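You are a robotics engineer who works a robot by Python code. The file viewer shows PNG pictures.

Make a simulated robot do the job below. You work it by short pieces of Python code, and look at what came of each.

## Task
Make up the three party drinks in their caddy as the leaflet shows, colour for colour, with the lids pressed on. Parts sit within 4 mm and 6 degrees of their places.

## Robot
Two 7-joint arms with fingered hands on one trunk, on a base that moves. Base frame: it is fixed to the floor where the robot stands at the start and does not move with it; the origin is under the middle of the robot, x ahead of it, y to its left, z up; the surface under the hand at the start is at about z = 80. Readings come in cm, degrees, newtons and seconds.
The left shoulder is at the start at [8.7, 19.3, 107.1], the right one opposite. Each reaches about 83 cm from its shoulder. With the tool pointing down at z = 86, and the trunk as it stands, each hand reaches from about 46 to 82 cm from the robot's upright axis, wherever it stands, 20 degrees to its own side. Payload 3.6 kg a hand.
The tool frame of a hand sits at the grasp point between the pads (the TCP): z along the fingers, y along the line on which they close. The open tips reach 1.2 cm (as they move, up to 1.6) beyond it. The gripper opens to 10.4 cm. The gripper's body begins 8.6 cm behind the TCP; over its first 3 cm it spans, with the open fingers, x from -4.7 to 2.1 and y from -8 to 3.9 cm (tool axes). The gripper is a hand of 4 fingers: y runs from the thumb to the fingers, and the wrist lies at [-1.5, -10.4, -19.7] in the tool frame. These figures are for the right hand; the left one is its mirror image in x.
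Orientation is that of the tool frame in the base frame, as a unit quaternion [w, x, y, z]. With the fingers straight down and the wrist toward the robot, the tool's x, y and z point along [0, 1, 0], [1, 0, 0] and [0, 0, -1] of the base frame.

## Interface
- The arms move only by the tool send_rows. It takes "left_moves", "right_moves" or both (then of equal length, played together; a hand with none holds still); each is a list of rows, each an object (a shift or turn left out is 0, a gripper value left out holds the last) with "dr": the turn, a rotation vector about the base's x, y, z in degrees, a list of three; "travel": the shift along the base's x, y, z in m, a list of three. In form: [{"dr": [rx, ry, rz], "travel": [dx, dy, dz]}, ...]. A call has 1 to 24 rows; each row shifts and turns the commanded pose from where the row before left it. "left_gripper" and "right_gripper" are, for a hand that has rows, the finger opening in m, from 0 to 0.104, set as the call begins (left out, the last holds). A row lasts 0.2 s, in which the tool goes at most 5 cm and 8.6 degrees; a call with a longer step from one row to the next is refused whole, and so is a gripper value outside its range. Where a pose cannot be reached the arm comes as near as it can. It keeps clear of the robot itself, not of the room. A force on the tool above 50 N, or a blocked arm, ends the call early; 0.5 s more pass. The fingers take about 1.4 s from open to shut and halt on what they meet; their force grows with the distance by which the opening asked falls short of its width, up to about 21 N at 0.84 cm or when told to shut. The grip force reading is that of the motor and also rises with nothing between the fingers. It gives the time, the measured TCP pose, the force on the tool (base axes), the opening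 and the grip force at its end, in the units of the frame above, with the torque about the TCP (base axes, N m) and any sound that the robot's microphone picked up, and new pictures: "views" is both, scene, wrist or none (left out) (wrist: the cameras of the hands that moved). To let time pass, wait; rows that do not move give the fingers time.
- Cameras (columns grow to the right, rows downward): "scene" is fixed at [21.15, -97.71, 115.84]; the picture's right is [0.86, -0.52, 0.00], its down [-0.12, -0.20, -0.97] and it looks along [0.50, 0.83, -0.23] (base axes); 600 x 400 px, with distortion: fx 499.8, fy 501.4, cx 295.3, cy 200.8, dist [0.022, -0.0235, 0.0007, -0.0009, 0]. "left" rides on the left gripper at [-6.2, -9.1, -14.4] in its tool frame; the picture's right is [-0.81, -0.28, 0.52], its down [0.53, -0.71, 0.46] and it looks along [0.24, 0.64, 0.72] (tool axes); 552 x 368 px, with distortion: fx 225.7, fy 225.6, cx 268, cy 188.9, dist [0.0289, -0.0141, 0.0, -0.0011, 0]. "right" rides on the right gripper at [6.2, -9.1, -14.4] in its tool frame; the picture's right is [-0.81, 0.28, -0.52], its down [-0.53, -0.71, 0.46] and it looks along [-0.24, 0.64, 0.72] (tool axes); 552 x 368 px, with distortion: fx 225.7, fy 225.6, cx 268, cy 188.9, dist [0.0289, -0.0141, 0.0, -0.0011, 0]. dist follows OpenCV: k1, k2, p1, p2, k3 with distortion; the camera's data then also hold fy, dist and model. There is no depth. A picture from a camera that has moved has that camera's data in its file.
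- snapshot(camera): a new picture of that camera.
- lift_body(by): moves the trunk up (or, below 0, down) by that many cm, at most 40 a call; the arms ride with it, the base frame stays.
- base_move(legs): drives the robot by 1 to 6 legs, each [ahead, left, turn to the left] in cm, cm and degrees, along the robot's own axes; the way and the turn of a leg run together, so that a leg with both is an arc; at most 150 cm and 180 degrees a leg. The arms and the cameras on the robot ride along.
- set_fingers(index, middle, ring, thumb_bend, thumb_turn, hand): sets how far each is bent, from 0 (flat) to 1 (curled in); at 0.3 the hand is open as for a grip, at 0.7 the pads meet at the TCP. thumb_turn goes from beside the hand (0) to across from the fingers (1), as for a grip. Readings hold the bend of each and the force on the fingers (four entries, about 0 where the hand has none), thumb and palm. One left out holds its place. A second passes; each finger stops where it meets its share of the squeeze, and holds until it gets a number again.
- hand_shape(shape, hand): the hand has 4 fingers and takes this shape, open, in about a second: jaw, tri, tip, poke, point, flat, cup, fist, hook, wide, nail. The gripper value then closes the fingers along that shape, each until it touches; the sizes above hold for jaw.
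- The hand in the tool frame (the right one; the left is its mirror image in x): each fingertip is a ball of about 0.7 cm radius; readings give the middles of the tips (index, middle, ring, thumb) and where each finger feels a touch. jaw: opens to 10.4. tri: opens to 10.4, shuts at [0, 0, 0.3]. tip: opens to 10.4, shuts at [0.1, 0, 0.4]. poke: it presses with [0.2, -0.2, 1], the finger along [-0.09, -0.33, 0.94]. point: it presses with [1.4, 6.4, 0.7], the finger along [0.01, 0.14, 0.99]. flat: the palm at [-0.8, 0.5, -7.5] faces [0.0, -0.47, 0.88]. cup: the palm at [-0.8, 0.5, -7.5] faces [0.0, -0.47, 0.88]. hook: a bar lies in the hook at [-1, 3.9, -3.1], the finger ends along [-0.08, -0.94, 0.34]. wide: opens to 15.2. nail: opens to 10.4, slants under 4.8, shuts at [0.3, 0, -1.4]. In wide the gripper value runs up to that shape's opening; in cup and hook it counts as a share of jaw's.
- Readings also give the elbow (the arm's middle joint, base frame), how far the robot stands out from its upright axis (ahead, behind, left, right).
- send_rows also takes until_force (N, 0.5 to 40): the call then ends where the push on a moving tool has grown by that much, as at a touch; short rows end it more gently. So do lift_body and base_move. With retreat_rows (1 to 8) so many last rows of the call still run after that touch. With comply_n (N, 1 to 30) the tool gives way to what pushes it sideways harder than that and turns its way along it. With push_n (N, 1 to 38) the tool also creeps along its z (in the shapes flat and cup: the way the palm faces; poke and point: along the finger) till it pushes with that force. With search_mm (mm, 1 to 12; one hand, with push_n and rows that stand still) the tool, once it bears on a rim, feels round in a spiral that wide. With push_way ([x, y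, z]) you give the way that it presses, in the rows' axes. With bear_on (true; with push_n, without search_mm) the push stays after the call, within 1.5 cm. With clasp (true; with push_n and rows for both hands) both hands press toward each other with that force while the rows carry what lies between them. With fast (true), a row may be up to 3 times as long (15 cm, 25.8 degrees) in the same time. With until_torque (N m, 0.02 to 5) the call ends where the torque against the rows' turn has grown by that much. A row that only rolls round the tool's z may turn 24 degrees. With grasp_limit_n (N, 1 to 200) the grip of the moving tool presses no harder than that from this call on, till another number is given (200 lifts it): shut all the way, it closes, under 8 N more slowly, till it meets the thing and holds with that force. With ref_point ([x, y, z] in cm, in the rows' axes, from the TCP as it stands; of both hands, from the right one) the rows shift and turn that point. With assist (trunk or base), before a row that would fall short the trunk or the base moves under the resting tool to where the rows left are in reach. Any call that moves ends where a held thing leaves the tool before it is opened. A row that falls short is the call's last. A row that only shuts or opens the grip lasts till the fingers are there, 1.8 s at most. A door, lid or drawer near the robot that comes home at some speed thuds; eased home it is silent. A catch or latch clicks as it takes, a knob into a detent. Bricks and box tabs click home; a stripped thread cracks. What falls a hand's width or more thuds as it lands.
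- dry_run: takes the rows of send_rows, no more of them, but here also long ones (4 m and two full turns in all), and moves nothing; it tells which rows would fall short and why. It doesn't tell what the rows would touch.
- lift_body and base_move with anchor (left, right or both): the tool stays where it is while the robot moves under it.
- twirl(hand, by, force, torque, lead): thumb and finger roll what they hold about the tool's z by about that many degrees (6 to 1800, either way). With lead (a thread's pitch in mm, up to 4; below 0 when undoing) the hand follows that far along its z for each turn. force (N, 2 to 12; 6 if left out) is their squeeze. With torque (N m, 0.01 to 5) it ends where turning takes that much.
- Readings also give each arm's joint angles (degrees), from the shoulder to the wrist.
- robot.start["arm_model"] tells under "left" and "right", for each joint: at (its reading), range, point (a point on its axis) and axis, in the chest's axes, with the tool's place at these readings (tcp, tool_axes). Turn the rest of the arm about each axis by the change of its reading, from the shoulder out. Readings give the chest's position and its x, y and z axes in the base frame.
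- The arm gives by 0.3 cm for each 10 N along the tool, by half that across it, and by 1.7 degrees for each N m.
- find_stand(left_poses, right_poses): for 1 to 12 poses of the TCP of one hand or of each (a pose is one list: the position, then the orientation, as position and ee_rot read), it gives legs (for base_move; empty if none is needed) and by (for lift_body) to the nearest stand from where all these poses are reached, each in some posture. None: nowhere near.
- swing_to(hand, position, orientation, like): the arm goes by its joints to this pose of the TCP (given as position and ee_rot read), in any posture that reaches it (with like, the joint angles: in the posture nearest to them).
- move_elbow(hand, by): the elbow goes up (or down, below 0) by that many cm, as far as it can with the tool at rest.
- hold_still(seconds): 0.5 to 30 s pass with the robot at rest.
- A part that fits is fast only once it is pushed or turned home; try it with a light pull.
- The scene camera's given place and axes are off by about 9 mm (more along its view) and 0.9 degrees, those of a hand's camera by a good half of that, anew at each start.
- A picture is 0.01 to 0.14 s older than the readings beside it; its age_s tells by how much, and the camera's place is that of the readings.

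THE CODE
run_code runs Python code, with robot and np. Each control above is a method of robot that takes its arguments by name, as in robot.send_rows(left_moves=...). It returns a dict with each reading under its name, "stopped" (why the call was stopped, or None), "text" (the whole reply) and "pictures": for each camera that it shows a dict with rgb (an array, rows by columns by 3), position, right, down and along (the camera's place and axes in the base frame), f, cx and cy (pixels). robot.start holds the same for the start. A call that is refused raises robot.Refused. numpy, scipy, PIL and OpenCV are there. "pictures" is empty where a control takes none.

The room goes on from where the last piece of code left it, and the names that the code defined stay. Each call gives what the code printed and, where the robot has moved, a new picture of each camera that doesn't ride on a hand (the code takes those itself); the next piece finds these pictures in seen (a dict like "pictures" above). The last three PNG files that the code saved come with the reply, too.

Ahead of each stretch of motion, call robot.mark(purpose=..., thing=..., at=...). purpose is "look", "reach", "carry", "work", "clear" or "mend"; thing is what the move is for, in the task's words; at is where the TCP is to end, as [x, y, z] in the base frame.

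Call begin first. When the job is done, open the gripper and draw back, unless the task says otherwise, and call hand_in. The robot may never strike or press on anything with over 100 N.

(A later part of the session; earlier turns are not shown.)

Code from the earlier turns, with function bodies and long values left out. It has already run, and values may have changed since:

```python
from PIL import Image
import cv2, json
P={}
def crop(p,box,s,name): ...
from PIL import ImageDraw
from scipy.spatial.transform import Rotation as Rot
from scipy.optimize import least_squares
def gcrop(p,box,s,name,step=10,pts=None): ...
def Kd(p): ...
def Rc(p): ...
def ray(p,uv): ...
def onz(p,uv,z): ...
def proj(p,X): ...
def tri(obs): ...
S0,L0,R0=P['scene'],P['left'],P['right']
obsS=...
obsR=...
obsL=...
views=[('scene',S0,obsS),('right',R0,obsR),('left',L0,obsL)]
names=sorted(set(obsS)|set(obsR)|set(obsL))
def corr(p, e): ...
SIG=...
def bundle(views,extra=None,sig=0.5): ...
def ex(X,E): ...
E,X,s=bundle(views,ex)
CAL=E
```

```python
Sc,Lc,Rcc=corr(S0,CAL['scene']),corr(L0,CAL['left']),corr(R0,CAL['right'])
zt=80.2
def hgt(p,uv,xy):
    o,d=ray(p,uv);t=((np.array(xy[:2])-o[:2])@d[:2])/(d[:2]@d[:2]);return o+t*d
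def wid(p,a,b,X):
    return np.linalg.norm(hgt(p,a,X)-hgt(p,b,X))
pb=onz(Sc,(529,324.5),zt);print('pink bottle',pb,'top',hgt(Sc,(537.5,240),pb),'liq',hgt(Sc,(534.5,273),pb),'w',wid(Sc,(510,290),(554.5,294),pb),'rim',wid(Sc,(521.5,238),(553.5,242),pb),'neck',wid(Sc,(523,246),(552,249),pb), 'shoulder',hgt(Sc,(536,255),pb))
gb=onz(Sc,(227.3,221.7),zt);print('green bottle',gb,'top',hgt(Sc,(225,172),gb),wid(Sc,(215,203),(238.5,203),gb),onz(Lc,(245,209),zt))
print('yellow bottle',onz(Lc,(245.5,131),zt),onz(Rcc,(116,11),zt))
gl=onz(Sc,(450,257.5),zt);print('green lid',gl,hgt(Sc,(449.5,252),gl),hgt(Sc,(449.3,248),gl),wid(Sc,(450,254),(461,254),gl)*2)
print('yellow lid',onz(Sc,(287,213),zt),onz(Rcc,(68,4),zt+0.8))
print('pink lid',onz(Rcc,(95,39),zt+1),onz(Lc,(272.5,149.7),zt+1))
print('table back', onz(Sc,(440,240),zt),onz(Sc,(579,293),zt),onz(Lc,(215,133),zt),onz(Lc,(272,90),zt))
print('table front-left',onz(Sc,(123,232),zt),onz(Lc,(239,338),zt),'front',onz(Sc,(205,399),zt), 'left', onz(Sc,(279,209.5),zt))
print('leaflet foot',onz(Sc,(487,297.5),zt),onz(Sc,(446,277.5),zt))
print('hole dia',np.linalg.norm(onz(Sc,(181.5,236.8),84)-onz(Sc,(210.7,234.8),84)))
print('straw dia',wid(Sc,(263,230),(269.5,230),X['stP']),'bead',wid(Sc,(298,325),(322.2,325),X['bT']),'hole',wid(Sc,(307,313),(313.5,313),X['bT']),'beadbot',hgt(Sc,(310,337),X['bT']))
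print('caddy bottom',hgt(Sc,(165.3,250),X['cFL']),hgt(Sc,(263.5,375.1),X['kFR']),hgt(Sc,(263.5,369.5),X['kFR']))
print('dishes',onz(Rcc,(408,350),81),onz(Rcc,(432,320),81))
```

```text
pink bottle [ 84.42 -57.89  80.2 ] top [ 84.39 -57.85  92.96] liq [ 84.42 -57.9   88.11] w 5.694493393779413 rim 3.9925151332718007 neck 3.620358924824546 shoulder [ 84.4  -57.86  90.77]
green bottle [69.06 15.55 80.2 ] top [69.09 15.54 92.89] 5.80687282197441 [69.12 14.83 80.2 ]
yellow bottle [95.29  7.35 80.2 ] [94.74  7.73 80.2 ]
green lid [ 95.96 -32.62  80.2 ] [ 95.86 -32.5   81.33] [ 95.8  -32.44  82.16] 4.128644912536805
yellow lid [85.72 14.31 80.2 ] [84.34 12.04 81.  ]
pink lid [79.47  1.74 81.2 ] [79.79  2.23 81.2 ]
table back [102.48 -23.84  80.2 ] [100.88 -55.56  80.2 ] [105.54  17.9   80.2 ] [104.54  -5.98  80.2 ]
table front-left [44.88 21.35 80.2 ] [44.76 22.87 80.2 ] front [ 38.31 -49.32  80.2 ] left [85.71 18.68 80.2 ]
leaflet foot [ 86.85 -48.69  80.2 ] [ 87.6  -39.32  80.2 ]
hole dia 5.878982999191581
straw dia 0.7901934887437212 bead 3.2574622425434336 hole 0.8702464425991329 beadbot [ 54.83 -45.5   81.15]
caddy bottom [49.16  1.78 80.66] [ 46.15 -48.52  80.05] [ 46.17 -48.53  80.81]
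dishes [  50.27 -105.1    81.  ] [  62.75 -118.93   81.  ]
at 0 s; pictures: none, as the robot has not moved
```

```python
AM=robot.start['arm_model']
def fk_chest(side,q):
    m=AM[side];R=np.eye(3);t=np.zeros(3);pts=[]
    for i in range(7):
        a=np.array(m['axis'][i],float);a/=np.linalg.norm(a);p=np.array(m['point'][i],float)
        pts.append(R@p+t)
        Ri=cv2.Rodrigues(a*np.radians(q[i]-m['at'][i]))[0]
        t=t+R@(p-Ri@p);R=R@Ri
    T=np.array(m['tool_axes'],float).T
    return R@np.array(m['tcp'])+t,R@T,np.array(pts)
def fk(side,q,ch):
    cp,cR=ch;p,R,pts=fk_chest(side,q)
    return cp+cR@p,cR@R,cp+pts@cR.T
def chest(r): return np.array(r['chest position'],float),np.array(r['chest axes'],float).T
CH0=chest(robot.start)
for s_ in ['left','right']:
    p,R,pts=fk(s_,robot.start[s_+'_joint angles'],CH0);print(p,R.round(3),pts,sep='\n')
def Rdown(yaw,roll=0,pitch=0):
    # yaw: heading of tool y; roll: about tool y; pitch: about tool x
    R=np.array([[0,1,0],[1,0,0],[0,0,-1.]]).T
    return Rot.from_euler('z',yaw,degrees=True).as_matrix()@R@Rot.from_euler('y',roll,degrees=True).as_matrix()@Rot.from_euler('x',pitch,degrees=True).as_matrix()
def quat(R):
    q=Rot.from_matrix(R).as_quat();return [float(q[3]),float(q[0]),float(q[1]),float(q[2])]
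def q2R(q): return Rot.from_quat([q[1],q[2],q[3],q[0]]).as_matrix()
def pose(p,R): return [float(v) for v in p]+quat(R)
print(robot.find_stand(left_poses=[pose([95,7.5,88],Rdown(0))]))
print(robot.find_stand(left_poses=[pose([95,7.5,88],Rdown(0)),pose([55,-11,88],Rdown(-30))]))
print(robot.find_stand(right_poses=[pose([84.4,-57.9,88],Rdown(0))]))
print(robot.find_stand(right_poses=[pose([96,-32.5,81.5],Rdown(60))]))
print('counter',onz(Sc,(108,160),90),onz(Sc,(285,145),90))
print('legs',onz(Rcc,(12,226),0),onz(Rcc,(207,345),0),onz(Lc,(361,320),0), 'seam',onz(Rcc,(352,365),80),onz(Rcc,(358,262),80))
```

```text
[ 45.31   1.3  104.45]
[[-0.  1. -0.]
 [ 1.  0.  0.]
 [ 0. -0. -1.]]
[[  8.65  12.45 106.92]
 [  8.65  19.25 106.92]
 [ 17.21  22.88 108.07]
 [ 37.98  28.95 112.22]
 [ 38.83  20.46 116.74]
 [ 34.88   2.78 124.18]
 [ 38.19   2.78 119.78]]
[ 40.25 -43.01 110.62]
[[ 0.  1. -0.]
 [ 1. -0.  0.]
 [ 0. -0. -1.]]
[[  8.65 -12.47 106.92]
 [  8.65 -19.27 106.92]
 [  8.63 -28.63 107.08]
 [ 10.55 -50.43 109.6 ]
 [ 17.11 -50.42 116.7 ]
 [ 29.83 -44.5  130.36]
 [ 33.14 -44.5  125.96]]
{'stopped': None, 'text': 'legs: [[30.0, -7.5, 0.0]]\nby: 0.0', 'legs': [[30.0, -7.5, 0.0]], 'by': 0.0, 'pictures': {}}
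{'stopped': None, 'text': 'legs: [[22.5, 0.0, 0.0], [0.0, 0.0, -15.0]]\nby: 10.0', 'legs': [[22.5, 0.0, 0.0], [0.0, 0.0, -15.0]], 'by': 10.0, 'pictures': {}}
{'stopped': None, 'text': 'legs: [[30.0, -7.5, 0.0]]\nby: 0.0', 'legs': [[30.0, -7.5, 0.0]], 'by': 0.0, 'pictures': {}}
{'stopped': None, 'text': 'legs: [[37.5, -15.0, 0.0]]\nby: 0.0', 'legs': [[37.5, -15.0, 0.0]], 'by': 0.0, 'pictures': {}}
counter [52.24 71.86 90.  ] [116.71  69.18  90.  ]
legs [50.97 15.05  0.  ] [ 40.   -79.07   0.  ] [47.98 16.17  0.  ] seam [ 41.28 -85.83  80.  ] [ 66.97 -87.06  80.  ]
at 0 s; pictures: scene
```

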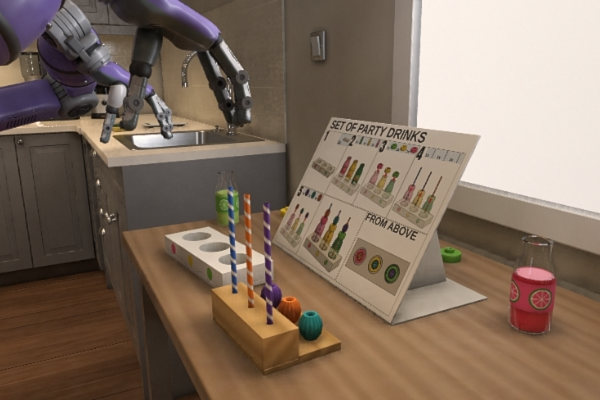

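```python
from scipy.spatial.transform import Slerp
from scipy.interpolate import PchipInterpolator
ST={'r':robot.start}
def upd(r):
    if 'left_position' in r: ST['r']=r
    return r
def cur(side):
    r=ST['r'];return np.array(r[side+'_position'],float),q2R(r[side+'_ee_rot'])
def path(side,wps,v=3.5,w=7.0,start=None,n=None,smooth=True,minrows=2):
    """wps: list of (pos,R or None). returns rows and the list of poses"""
    p0,R0_=start if start is not None else cur(side)
    Ps=[np.array(p0,float)];Rs=[R0_]
    for p,R in wps: Ps.append(np.array(p,float));Rs.append(Rs[-1] if R is None else R)
    rr=Rot.from_matrix(np.array(Rs))
    seg=[max(np.linalg.norm(Ps[i+1]-Ps[i])/v,np.degrees((rr[i+1]*rr[i].inv()).magnitude())/w,1e-3) for i in range(len(wps))]
    s=np.r_[0,np.cumsum(seg)]
    fP=PchipInterpolator(s,np.array(Ps)) if (smooth and len(s)>2) else (lambda t: np.stack([np.interp(t,s,np.array(Ps)[:,k]) for k in range(3)],1))
    fR=Slerp(s,rr)
    N=n or max(minrows,int(np.ceil(s[-1]))+1)
    while True:
        wts=np.ones(N)
        if N>=4: wts[0]=0.5;wts[-1]=0.45
        t=np.clip(np.r_[0,np.cumsum(wts)]/wts.sum()*s[-1],0,s[-1])
        pp=fP(t);RR=fR(t)
        d=np.diff(pp,axis=0);dr=np.degrees((RR[1:]*RR[:-1].inv()).as_rotvec())
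        if (np.linalg.norm(d,axis=1).max()<4.9 and np.linalg.norm(dr,axis=1).max()<8.5) or n: break
        N+=1
    rows=[{'dr':[float(x) for x in dr[i]],'travel':[float(x)/100 for x in d[i]]} for i in range(N)]
    return rows,[(pp[i],RR[i].as_matrix()) for i in range(N+1)]
def ypr(R):
    M=R@np.eye(3);yaw=np.degrees(np.arctan2(M[1,1],M[0,1]));tilt=np.degrees(np.arccos(np.clip(-M[2,2],-1,1)));return round(yaw,1),round(tilt,1)
def show(r,side):
    print('t',r['time'],'stopped',r['stopped'],'| pos',r[side+'_position'],'yaw,tilt',ypr(q2R(r[side+'_ee_rot'])),'F',r[side+'_wrist_force'],'T',r[side+'_wrist_torque'],'w',r[side+'_grip_width'],'gf',r[side+'_grip_force'])
    print('   q',r[side+'_joint angles'],'elbow',r[side+'_elbow'],'ff',r[side+'_finger forces'],'chest',r['chest position'],'base',r['robot x, y, heading'])
    print('   tips',r[side+'_fingertips'])
    ex=[k for k in r if k not in robot.start and k!='pictures']
    for k in ex: print('  ',k,r[k])
def go(side,wps,grip=None,v=3.5,w=7.0,views=None,hold=0,quiet=False,n=None,smooth=True,**kw):
    rows,_=path(side,wps,v,w,n=n,smooth=smooth)
    rows+= [{'travel':[0,0,0]}]*hold
    pics=None
    for i in range(0,len(rows),24):
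        a={side+'_moves':rows[i:i+24]}
        if grip is not None and i==0: a[side+'_gripper']=grip/100
        if views and i+24>=len(rows): a['views']=views
        r=upd(robot.send_rows(**a,**kw))
        if r['stopped']: break
    if not quiet: show(r,side)
    return r
def dry(side,wps,**kw):
    rows,_=path(side,wps,**kw)
    if len(rows)>24: rows,_=path(side,wps,n=24)
    r=robot.dry_run(**{side+'_moves':rows});print(len(rows),r['text']);return r
def snap(c):
    p=robot.snapshot(camera=c)['pictures'][c];return p
def big(p,name,s=2):
    im=Image.fromarray(p['rgb']);im.resize((int(im.width*s),int(im.height*s)),Image.LANCZOS).save(name)
r=dry('left',[([69.1,15.2,101],Rdown(-10)),([69.1,15.2,87.2],None),([69.1,15.2,95],None),([55.6,-19.2,95],Rdown(-35)),([55.6,-19.2,88],None)])
print(r.keys())
```

```text
24 every row is in reach
left fingertips at the last pose, as now bent (base frame): [[60.1, -23.1, 87.8], [61.1, -21.7, 87.7], [62.2, -20.4, 88.1], [50.8, -15.9, 87.9]]
dict_keys(['stopped', 'text', 'every row is in reach', 'left fingertips at the last pose, as now bent (base frame)', 'pictures'])
at 0 s; pictures: scene
```

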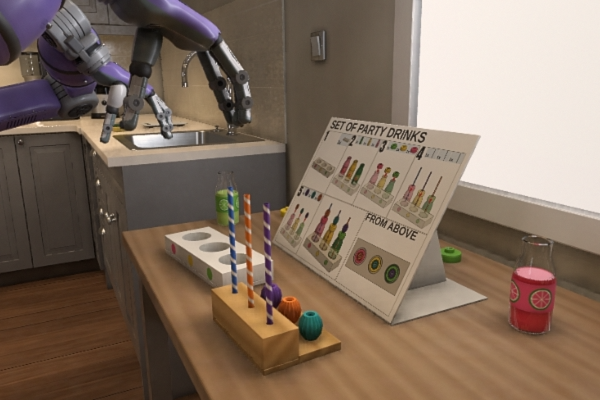

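```python
def avg(c,n=4):
    ps=[snap(c) for _ in range(n)]
    p=dict(ps[-1]);p['rgb']=np.clip(np.mean([q['rgb'].astype(float) for q in ps],0)+0.5,0,255).astype(np.uint8);return p
S0a,L0a,R0a=avg('scene'),avg('left'),avg('right')
robot.mark(purpose='reach',thing='green bottle',at=[69.1,15.2,87.2])
r=upd(robot.hand_shape(shape='tri',hand='left'));show(r,'left')
r=go('left',[([62,11.5,102.5],Rdown(-7)),([69.1,15.2,98],Rdown(-10))])
L1=avg('left');S1=avg('scene');big(L1,'a.png',2.5)
```

```text
t 0.9 stopped None | pos [45.28, 1.32, 104.55] yaw,tilt (np.float64(0.0), np.float64(0.0)) F [-0.7, -0.2, 0.2] T [0.0, 0.02, 0.02] w 10.23 gf 0.0
   q [131.9, 22.7, -62.5, 119.2, 72.0, -115.2, 85.8] elbow [38.0, 28.76, 112.28] ff [0.0, 0.0, 0.0, 0.1, 0.0, 0.1] chest [7.0, -0.01, 108.05] base [0.02, -0.09, -0.2]
   tips [[-0.79, 5.77, 0.24], [0.88, 5.91, 0.36], [2.56, -0.67, -5.19], [0.01, -5.92, 0.18]]
t 3.4 stopped None | pos [69.13, 15.17, 98.07] yaw,tilt (np.float64(-9.8), np.float64(0.2)) F [0.0, -0.7, 0.3] T [0.01, -0.01, -0.01] w 10.23 gf 0.2
   q [127.7, 33.0, -73.6, 73.3, 69.0, -75.9, 29.7] elbow [36.13, 33.95, 108.95] ff [0.0, 0.0, 0.0, 0.0, 0.1, 0.0] chest [7.05, -0.03, 107.72] base [0.02, -0.09, -0.2]
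   tips [[-0.79, 5.77, 0.24], [0.88, 5.91, 0.36], [2.49, -0.76, -5.48], [0.0, -6.03, 0.22]]
   left joints allow a turn about the tool's z of [60.0, -90.0]
at 3 s; pictures: scene, a.png
```

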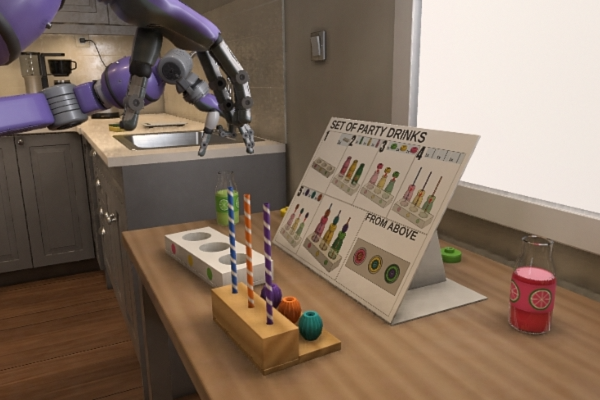

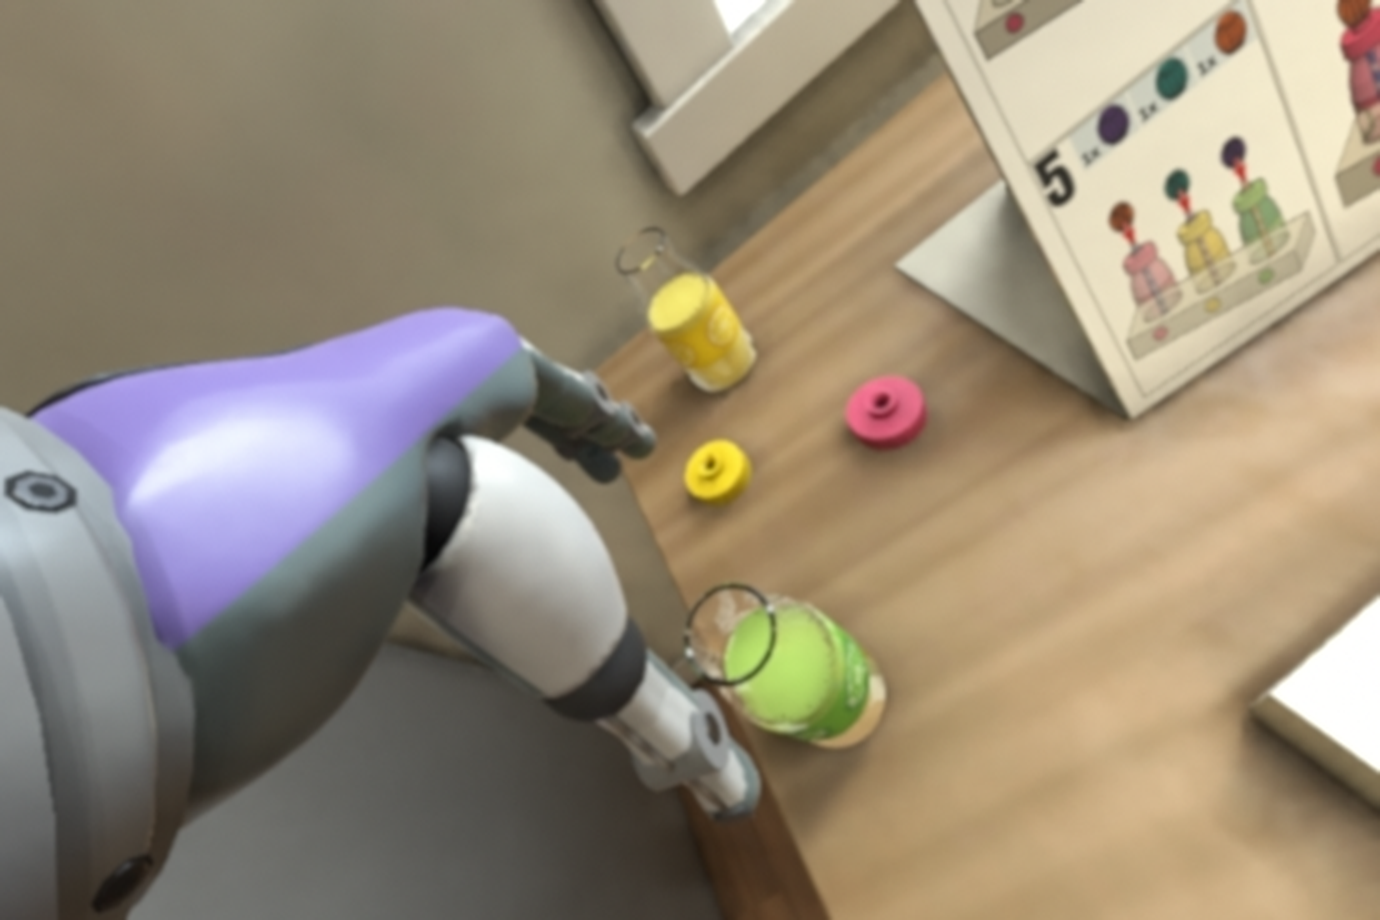

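```python
from scipy.ndimage import map_coordinates,gaussian_filter,gaussian_filter1d
def circ(C,r,ang=None,ax=None):
    ang=np.radians(np.arange(0,360,6) if ang is None else np.array(ang))
    if ax is None: u,v=np.array([1.,0,0]),np.array([0,1.,0])
    else:
        ax=np.array(ax,float);ax/=np.linalg.norm(ax);u=np.array([1.,0,0]);u=u-ax*(u@ax);u/=np.linalg.norm(u);v=np.cross(ax,u)
    return np.array(C,float)+r*(np.outer(np.cos(ang),u)+np.outer(np.sin(ang),v))
def sample(img,pts):
    return np.stack([map_coordinates(img[...,k],[pts[...,1],pts[...,0]],order=3,mode='nearest') for k in range(3)],-1)
def fitcirc(p,C,r,mode='edge',ang=None,search=3,fixr=False,iters=3,wcol=None,thr=0.25):
    img=p['rgb'].astype(float);C=np.array(C,float)
    ang=np.arange(0,360,5) if ang is None else np.array(ang)
    for it in range(iters):
        uv=proj(p,circ(C,r,ang));t=proj(p,circ(C,r,ang+0.5))-uv
        nrm=np.stack([t[:,1],-t[:,0]],1);nrm/=np.linalg.norm(nrm,axis=1)[:,None]
        out=proj(p,circ(C,r*1.01,ang))-uv;nrm*=np.sign((out*nrm).sum(1))[:,None]
        sr=search if it==0 else max(1.5,search/2)
        ss=np.arange(-sr,sr+.01,0.1)
        pr=sample(img,uv[:,None]+ss[None,:,None]*nrm[:,None])
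        if mode=='edge':
            g=gaussian_filter1d(pr,4,axis=1,order=1,mode='nearest')
            sc=np.linalg.norm(g,axis=2) if wcol is None else g@np.array(wcol,float)
        elif mode=='dark':
            l=gaussian_filter1d(pr.mean(2),3,axis=1,mode='nearest');sc=np.median(l,axis=1)[:,None]-l
        k=sc.argmax(1);m=sc.max(1)
        ok=(k>1)&(k<len(ss)-2)&(m>thr*np.percentile(m,80))&(uv[:,0]>2)&(uv[:,1]>2)&(uv[:,0]<img.shape[1]-3)&(uv[:,1]<img.shape[0]-3)
        e=(uv+ss[k][:,None]*nrm)[ok];a=ang[ok];n_=nrm[ok]
        def f(x):
            return ((proj(p,circ([x[0],x[1],C[2]],r if fixr else x[2],a))-e)*n_).sum(1)
        s=least_squares(f,[C[0],C[1],r],loss='cauchy',f_scale=0.3)
        C=np.array([s.x[0],s.x[1],C[2]]);r=r if fixr else s.x[2]
    return dict(C=C,r=r,uv=proj(p,C)[0],e=e,res=float(np.median(np.abs(s.fun))),n=len(e))
def pf(n,f): print(n,f['C'],'r',round(f['r'],3),'uv',f['uv'],'res',round(f['res'],2),f['n'])
def cc(c,p): return corr(p,CAL[c])
Sc,Lc,Rcc,L1c=cc('scene',S0a),cc('left',L0a),cc('right',R0a),cc('left',L1)
F={}
for n in ['hP','hY','hG']:
    for nm,p,ob in [('S',Sc,obsS),('L',Lc,obsL),('R',Rcc,obsR)]:
        f=fitcirc(p,X[n],2.95,wcol=[1,1,1]);pf(n+nm,f);F[n+nm]=f
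f=fitcirc(L1c,onz(L1c,(291.5,253),92.9),1.9,'dark');pf('rimG',f);F['rimG']=f
f=fitcirc(L1c,onz(L1c,(256.5,100),92.9),1.9,'dark');pf('rimY',f);F['rimY']=f
gcrop(L1,(230,80,400,320),5,'a.png',pts=np.r_[F['rimG']['e'],F['rimY']['e']])
gcrop(L0a,(290,110,490,260),6,'b.png',pts=np.r_[F['hPL']['e'],F['hYL']['e'],F['hGL']['e']])
```

```text
hPS [54.45 -2.77 84.  ] r 2.908 uv [196.19 235.96] res 0.1 72
hPL [54.48 -2.68 84.  ] r 2.894 uv [332.79 213.25] res 0.1 72
hPR [54.5 -2.8 84. ] r 2.933 uv [ 4.1  88.09] res 0.09 38
hYS [ 55.02 -11.01  84.01] r 2.909 uv [214.03 246.48] res 0.09 71
hYL [ 55.09 -10.92  84.01] r 2.899 uv [376.19 184.05] res 0.09 72
hYR [ 55.08 -11.    84.01] r 2.941 uv [ 59.35 117.34] res 0.09 72
hGS [ 55.69 -19.23  84.01] r 2.97 uv [234.94 258.42] res 0.1 58
hGL [ 55.71 -19.16  84.01] r 2.898 uv [423.93 151.98] res 0.1 72
hGR [ 55.68 -19.22  84.01] r 2.936 uv [109.62 143.65] res 0.1 72
rimG [68.92 15.55 92.9 ] r 1.833 uv [290.79 252.71] res 0.1 59
rimY [94.2   7.09 92.9 ] r 1.84 uv [255.51  99.75] res 0.04 49
at 3 s; pictures: a.png, b.png
```

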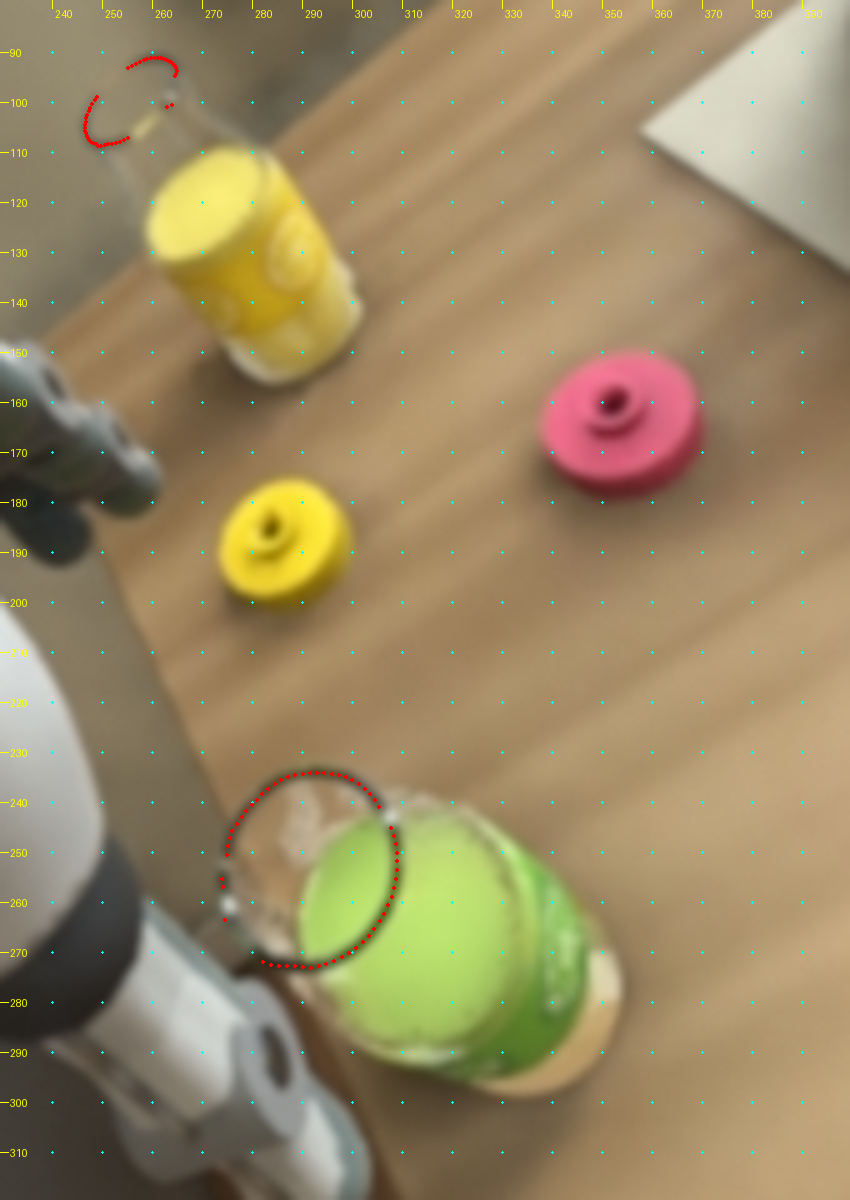

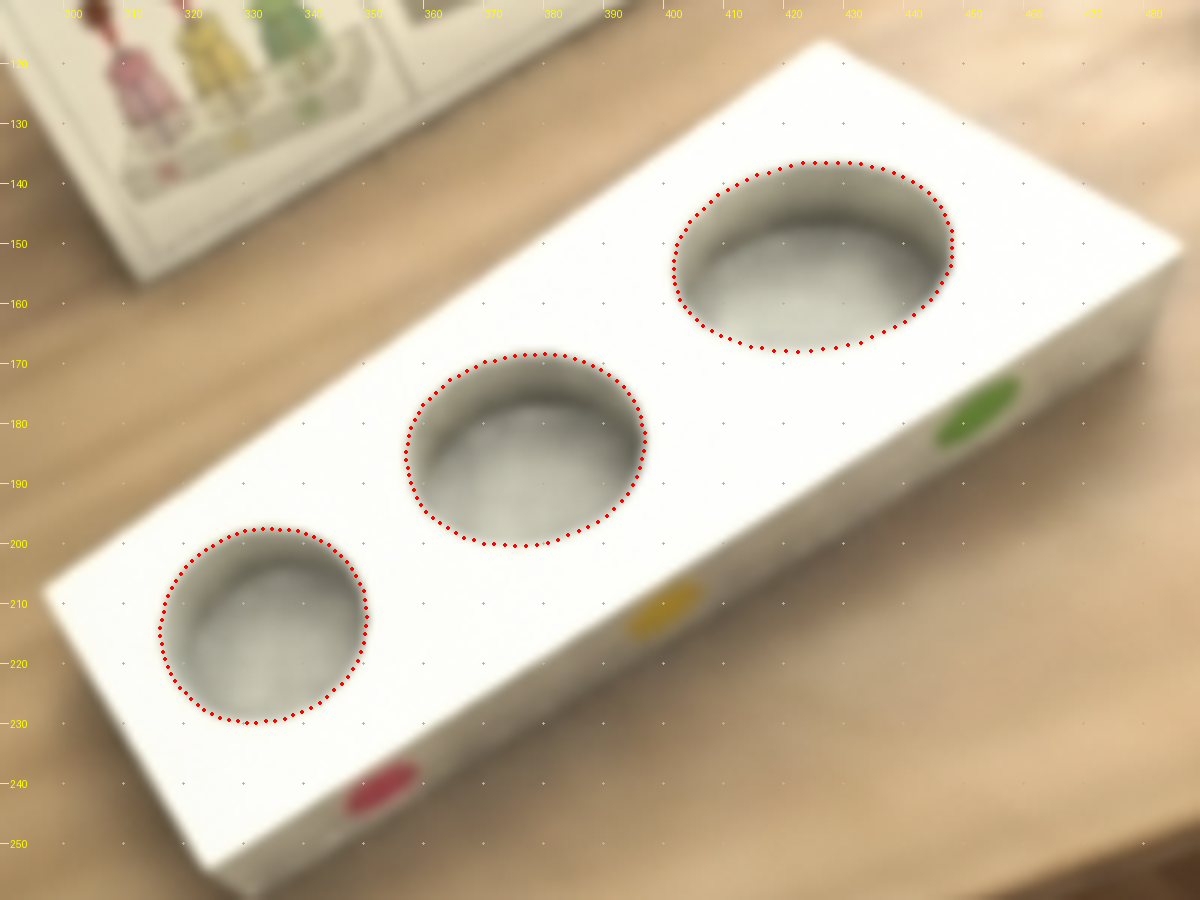

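```python
for n in ['hP','hY','hG']:
    obsS[n]=tuple(F[n+'S']['uv']);obsL[n]=tuple(F[n+'L']['uv']);obsR[n]=tuple(F[n+'R']['uv'])
obsS['rimG']=(225.1,171.9);obsL['rimY']=(218.4,101.5);obsL['lidP']=(271.3,146.8)
obsL1=dict(rimG=tuple(F['rimG']['uv']),rimY=tuple(F['rimY']['uv']),lidP=(352,159.8),lBL=(452.5,168),cBL=(506.3,277.3))
VIEWS=[('scene',S0,obsS),('right',R0,obsR),('left',L0,obsL),('left',L1,obsL1)]
PREC={'hP','hY','hG','rimG','rimY'}
def bundle(views,extra=None,sig=0.5,sigp=0.2):
    cnt={}
    for c,p,ob in views:
        for n in ob: cnt[n]=cnt.get(n,0)+1
    names=sorted(n for n in cnt if cnt[n]>1)
    X0=[tri([(cc(c,p),ob[n]) for c,p,ob in views if n in ob])[0] for n in names]
    cams=['scene','left','right'];nv=len(views)
    sv=np.array([.04,.04,.04,.12,.12,.12])
    def f(x):
        E={c:x[6*i:6*i+6] for i,c in enumerate(cams)};V=x[18:18+6*nv].reshape(-1,6);X=dict(zip(names,x[18+6*nv:].reshape(-1,3)))
        r=[E[c]/SIG[c] for c in cams]
        for (c,p,ob),v in zip(views,V):
            ns=[n for n in ob if n in X]
            r.append(v/(sv if c!='scene' else sv*0.01))
            sg=np.array([sigp if n in PREC else sig for n in ns])[:,None]
            r.append(((proj(corr(p,E[c]+v),[X[n] for n in ns])-np.array([ob[n] for n in ns]))/sg).ravel())
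        if extra: r.append(np.array(extra(X,E)))
        return np.concatenate(r)
    s=least_squares(f,np.r_[np.concatenate([CAL[c] for c in cams]),np.zeros(6*nv),np.ravel(X0)],loss='soft_l1')
    return {c:s.x[6*i:6*i+6] for i,c in enumerate(cams)},dict(zip(names,s.x[18+6*nv:].reshape(-1,3))),s
def ex2(X,E): return ex(X,E)+[(X['rimG'][2]-X['rimY'][2])/0.03]
E,X,s=bundle(VIEWS,ex2);print(E,np.sqrt(np.mean(s.fun**2)))
for n in ['hP','hY','hG','rimG','rimY','lidP','lBL','stO','bO']: print(n,X[n])
CAL=E
def tipsW(r,side):
    p,R=np.array(r[side+'_position']),q2R(r[side+'_ee_rot']);return p+np.array(r[side+'_fingertips'])@R.T
def ball(p,C,r):
    return proj(p,circ(C,r,np.arange(0,360,15),ax=np.array(C)-p['position']))
L1c=cc('left',L1);tw=tipsW(ST['r'],'left')
gcrop(L1,(200,130,330,340),5,'a.png',pts=np.concatenate([ball(L1c,t,0.7) for t in tw]))
Sc=cc('scene',S1)
gcrop(S1,(180,100,280,180),10,'b.png',pts=np.concatenate([ball(Sc,t,0.7) for t in tw]+[ball(Sc,t,0.7) for t in tipsW(ST['r'],'right')]))
gcrop(S1,(100,60,280,180),6,'c.png',pts=np.concatenate([ball(Sc,t,0.7) for t in tipsW(ST['r'],'right')]))
```

```text
{'scene': array([ 0.45,  0.19,  1.51, -0.46, -0.39,  0.72]), 'left': array([ 0.11, -0.01, -0.13,  0.1 ,  0.33,  0.15]), 'right': array([-0.13, -0.11, -0.29,  0.14,  0.01, -0.4 ])} 0.4263038439508995
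hP [54.34 -2.68 84.24]
hY [ 54.94 -10.85  84.24]
hG [ 55.58 -19.03  84.25]
rimG [68.79 15.47 93.09]
rimY [93.82  7.19 93.09]
lidP [79.85  2.25 82.38]
lBL [70.38 -5.12 80.65]
stO [ 48.7  -39.77 100.88]
bO [ 54.71 -39.73  84.89]
at 3 s; pictures: a.png, b.png, c.png
```

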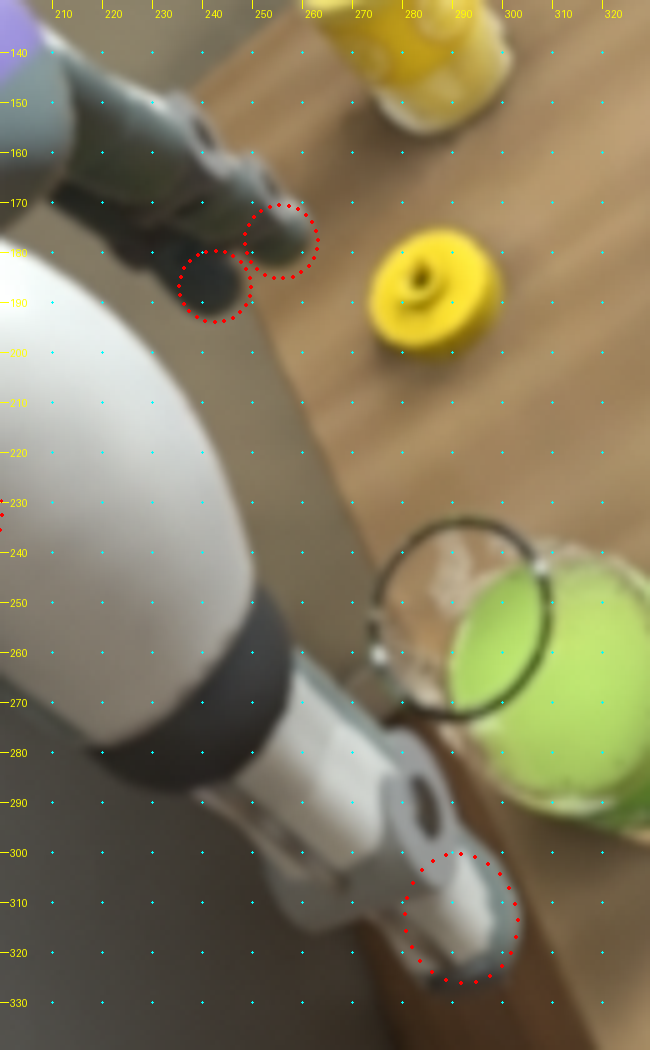

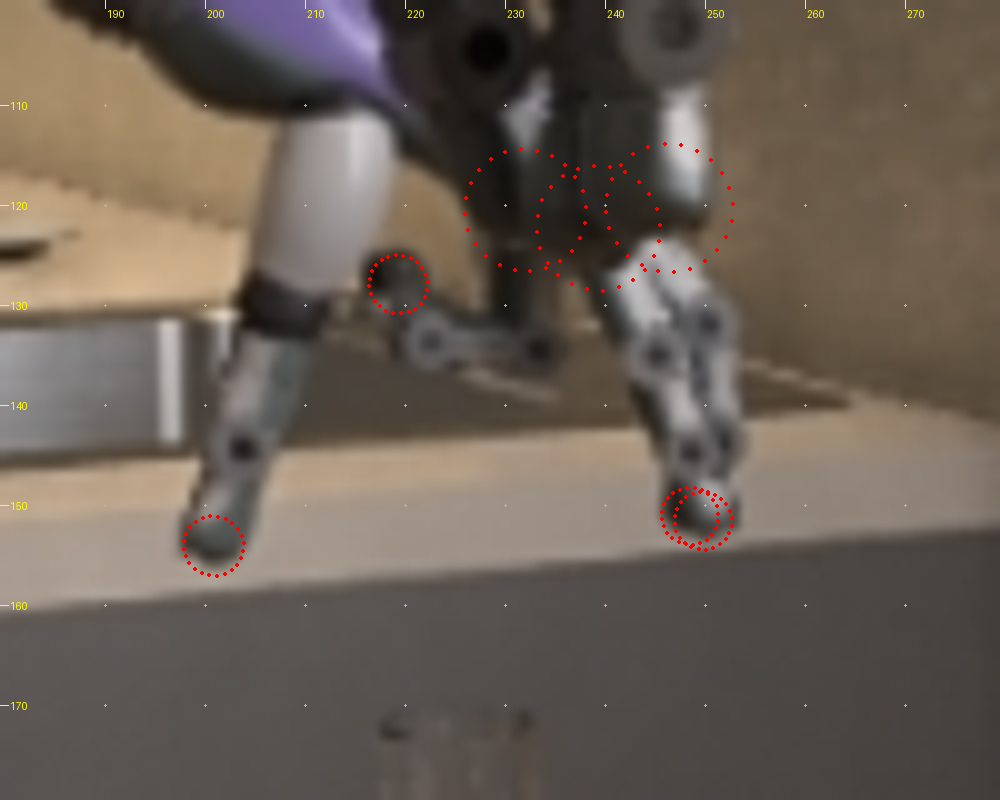

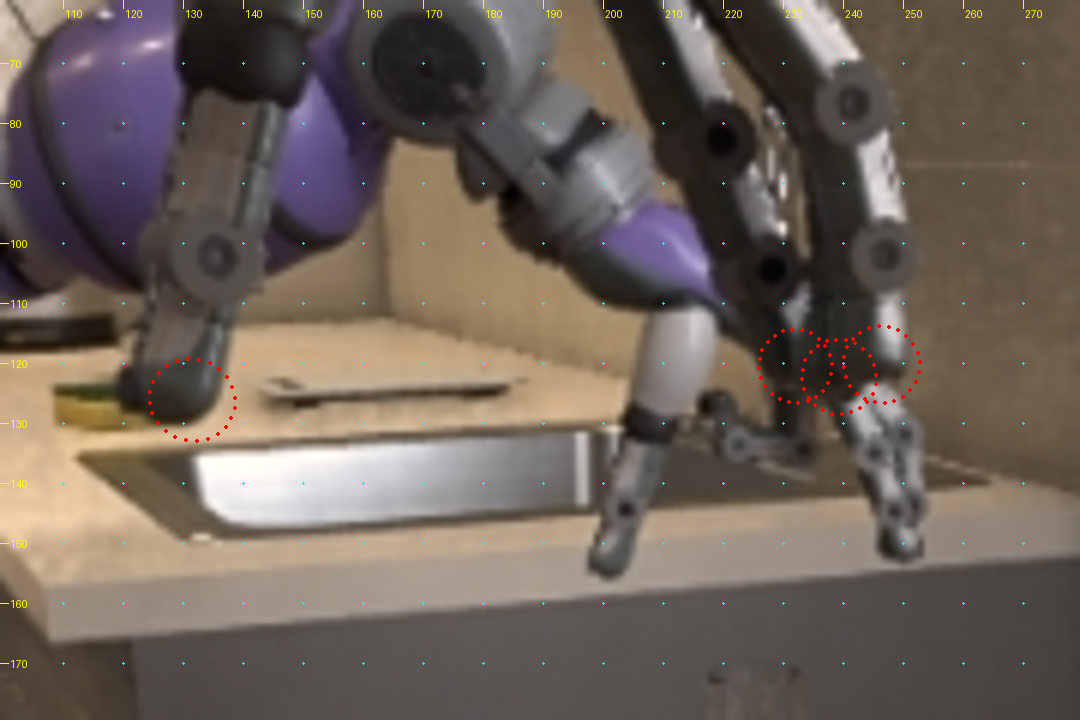

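```python
KNOWN=[]  # (cam, picture, world point, uv, sigma)
twR=tipsW(ST['r'],'right')
KNOWN+=[('scene',S0,tw[3],(200.6,153.0),0.6),('scene',S0,tw[2],(218.7,127.0),0.8),('scene',S0,(tw[0]+tw[1])/2,(249.4,150.6),0.8),('scene',S0,twR[3],(129.3,124.0),1.2),('scene',S0,twR[2],(245,118),1.8)]
KNOWN+=[('left',L1,tw[0],(254.8,176.6),1.0),('left',L1,tw[1],(241,186),1.0),('left',L1,tw[3],(292,314.5),1.5)]
def exk(E): return list(np.concatenate([(proj(corr(p,E[c]),W)[0]-uv)/sg for c,p,W,uv,sg in KNOWN]))
def ex3(X,E): return ex2(X,E)+exk(E)
E,X,s=bundle(VIEWS,ex3);print(E,np.sqrt(np.mean(s.fun**2)),np.array(exk(E)))
for n in ['hP','hY','hG','rimG','rimY','lidP','lBL','stO','bO']: print(n,X[n])
CAL=E
g=X['rimG'].copy();g[2]-=0.85
robot.mark(purpose='reach',thing='green bottle',at=list(g))
r=go('left',[(g,Rdown(-10))],grip=6.5,v=1.6)
def grip(side,w,rows=1,**kw):
    r=upd(robot.send_rows(**{side+'_moves':[{'travel':[0,0,0]}]*rows,side+'_gripper':w/100},**kw));show(r,side);return r
L2=avg('left');f=fitcirc(cc('left',L2),X['rimG'],1.83,'dark');pf('rim',f);big(L2,'a.png',2.5)
```

```text
{'scene': array([ 0.67,  0.39,  1.65, -0.48, -0.47,  0.74]), 'left': array([0.16, 0.06, 0.15, 0.09, 0.39, 0.11]), 'right': array([-0.2 , -0.14, -0.05,  0.12, -0.02, -0.46])} 0.4322197315223506 [-0.16  0.21  0.38 -0.08 -0.67 -0.27  0.32  0.03 -0.02  0.11  0.12  0.33  0.53 -0.02 -0.59 -0.21]
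hP [54.45 -2.65 83.99]
hY [ 55.06 -10.82  84.  ]
hG [ 55.7 -19.   84. ]
rimG [68.88 15.5  92.85]
rimY [93.85  7.24 92.85]
lidP [79.93  2.28 82.14]
lBL [70.47 -5.09 80.41]
stO [ 48.86 -39.76 100.64]
bO [ 54.86 -39.71  84.64]
t 4.8 stopped None | pos [68.86, 15.5, 91.92] yaw,tilt (np.float64(-10.3), np.float64(0.1)) F [0.2, 0.2, 0.5] T [0.02, 0.02, 0.02] w 6.45 gf 0.1
   q [120.8, 35.7, -74.3, 78.0, 65.0, -70.7, 32.1] elbow [35.8, 35.33, 105.72] ff [0.0, 0.1, 0.0, 0.0, 0.0, 0.0] chest [7.06, -0.03, 107.72] base [0.02, -0.09, -0.2]
   tips [[-0.9, 3.91, 0.38], [0.84, 3.99, 0.39], [2.49, -0.76, -5.48], [0.0, -4.03, 0.29]]
   left joints allow a turn about the tool's z of [60.0, -90.0]
rim [68.84 15.49 92.85] r 1.81 uv [256.04 227.77] res 0.1 48
at 5 s; pictures: scene, a.png
```

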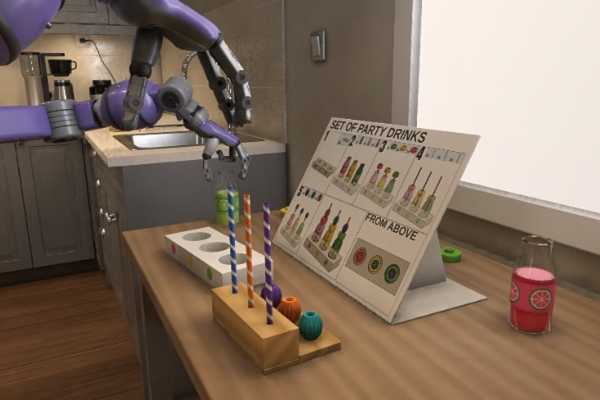

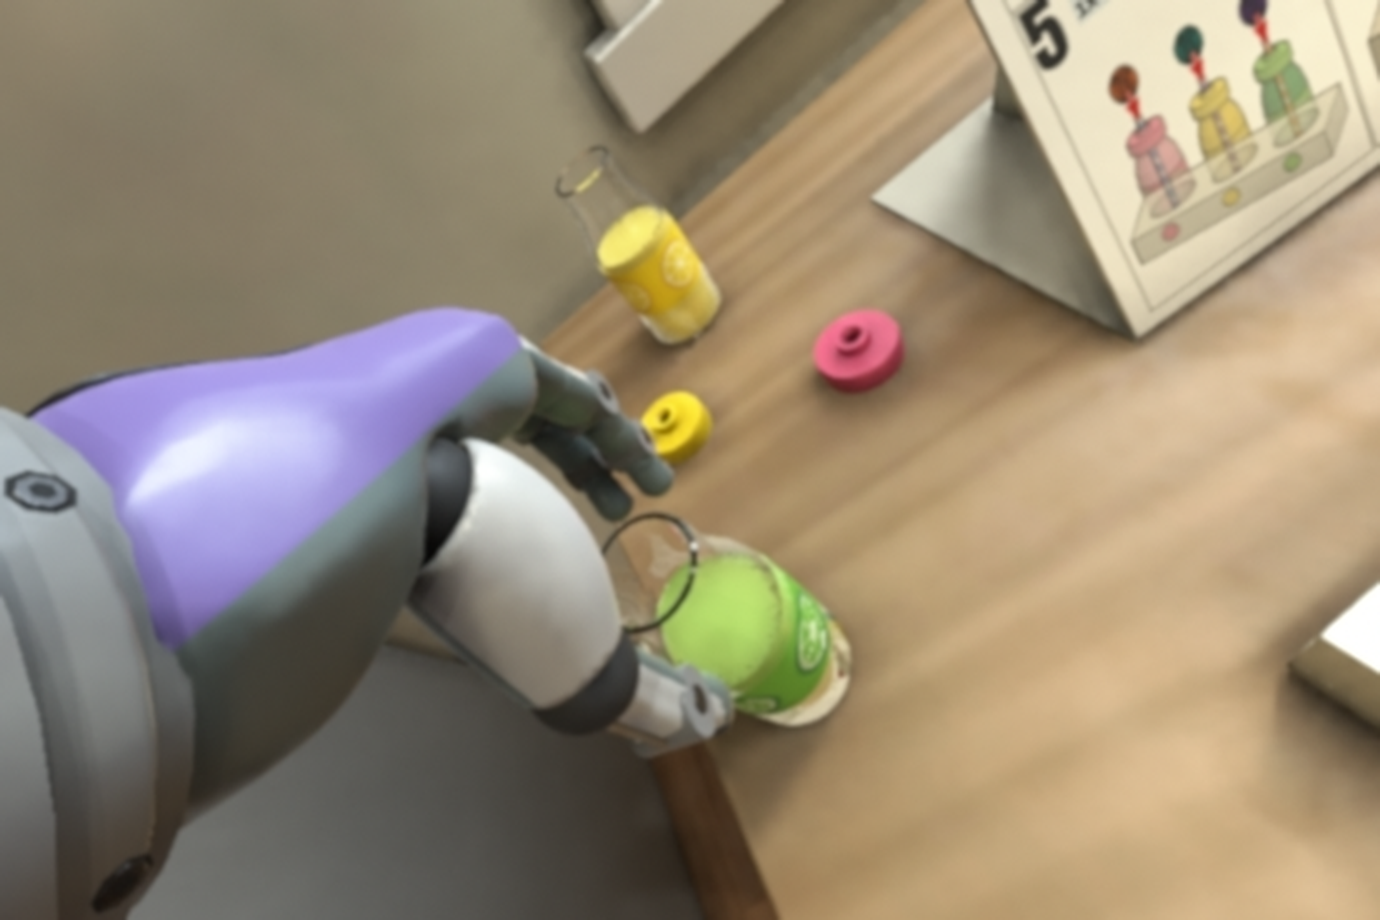

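```python
r=grip('left',0,grasp_limit_n=16)
print(r['text'])
L3=avg('left');f=fitcirc(cc('left',L3),X['rimG'],1.83,'dark');pf('rim',f);gcrop(L3,(200,150,370,320),6,'a.png',pts=f['e'])
S=avg('scene');gcrop(S,(190,130,270,235),9,'b.png')
```

```text
t 6.9 stopped None | pos [68.86, 15.47, 91.91] yaw,tilt (np.float64(-10.3), np.float64(0.1)) F [-0.2, -0.8, -0.2] T [0.02, -0.01, 0.01] w 3.18 gf 12.9
   q [120.8, 35.7, -74.3, 77.9, 65.0, -70.7, 32.1] elbow [35.8, 35.33, 105.72] ff [5.5, 5.7, 0.0, 0.0, 10.3, 0.0] chest [7.06, -0.03, 107.72] base [0.02, -0.09, -0.2]
   tips [[-0.75, 2.14, 0.38], [0.82, 2.2, 0.38], [2.45, -0.72, -6.11], [0.0, -2.55, 0.31]]
   left_mean force [0.28, -0.19, 0.09]
   left_touch [[-0.62, 1.67, 0.46], [0.72, 1.74, 0.42], None, [0.02, -2.0, 0.32]]
   right_mean force [0.07, 0.18, -0.03]
   left joints allow a turn about the tool's z of [60.0, -90.0]
time: 6.9
left_position: [68.86, 15.47, 91.91]
left_ee_rot: [0.001, 0.768, 0.641, 0.0]
left_wrist_force: [-0.2, -0.8, -0.2]
left_mean force: [0.28, -0.19, 0.09]
left_wrist_torque: [0.02, -0.01, 0.01]
left_grip_width: 3.18
left_grip_force: 12.9
left_shape: tri
left_bend: [0.6, 0.58, 0.99, 0.57, 1.0]
left_finger forces: [5.5, 5.7, 0.0, 0.0, 10.3, 0.0]
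left_fingertips: [[-0.75, 2.14, 0.38], [0.82, 2.2, 0.38], [2.45, -0.72, -6.11], [0.0, -2.55, 0.31]]
left_touch: [[-0.62, 1.67, 0.46], [0.72, 1.74, 0.42], -, [0.02, -2.0, 0.32]]
left_joint angles: [120.8, 35.7, -74.3, 77.9, 65.0, -70.7, 32.1]
left_elbow: [35.8, 35.33, 105.72]
right_position: [40.3, -42.96, 110.77]
right_ee_rot: [0.0, 0.707, 0.707, 0.0]
right_wrist_force: [-0.9, -0.2, -0.4]
right_mean force: [0.07, 0.18, -0.03]
right_wrist_torque: [-0.03, -0.01, 0.05]
right_grip_width: 10.37
right_grip_force: 0.1
right_shape: jaw
right_bend: [0.3, 0.3, 0.3, 0.3, 0.97]
right_finger forces: [0.0, 0.0, 0.0, 0.0, 0.1, 0.0]
right_fingertips: [[0.62, 5.73, 0.3], [-1.07, 5.88, 0.4], [-2.83, 5.95, 0.06], [-0.09, -5.87, 0.21]]
right_joint angles: [43.8, 91.8, 38.1, 106.5, 94.5, -99.5, 17.8]
right_elbow: [10.73, -50.2, 109.64]
left joints allow a turn about the tool's z of: [60.0, -90.0]
trunk travel left (down, up): [-29.6, 24.1]
robot x, y, heading: [0.02, -0.09, -0.2]
stands out: [75.1, 28.5, 42.6, 56.4]
chest position: [7.06, -0.03, 107.72]
chest axes: [[0.8244, 0.0, -0.566], [0.0, 1.0, 0.0], [0.566, 0.0, 0.8244]]
rim [68.76 15.58 92.85] r 1.845 uv [255.16 229.45] res 0.13 31
at 7 s; pictures: scene, a.png, b.png
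```

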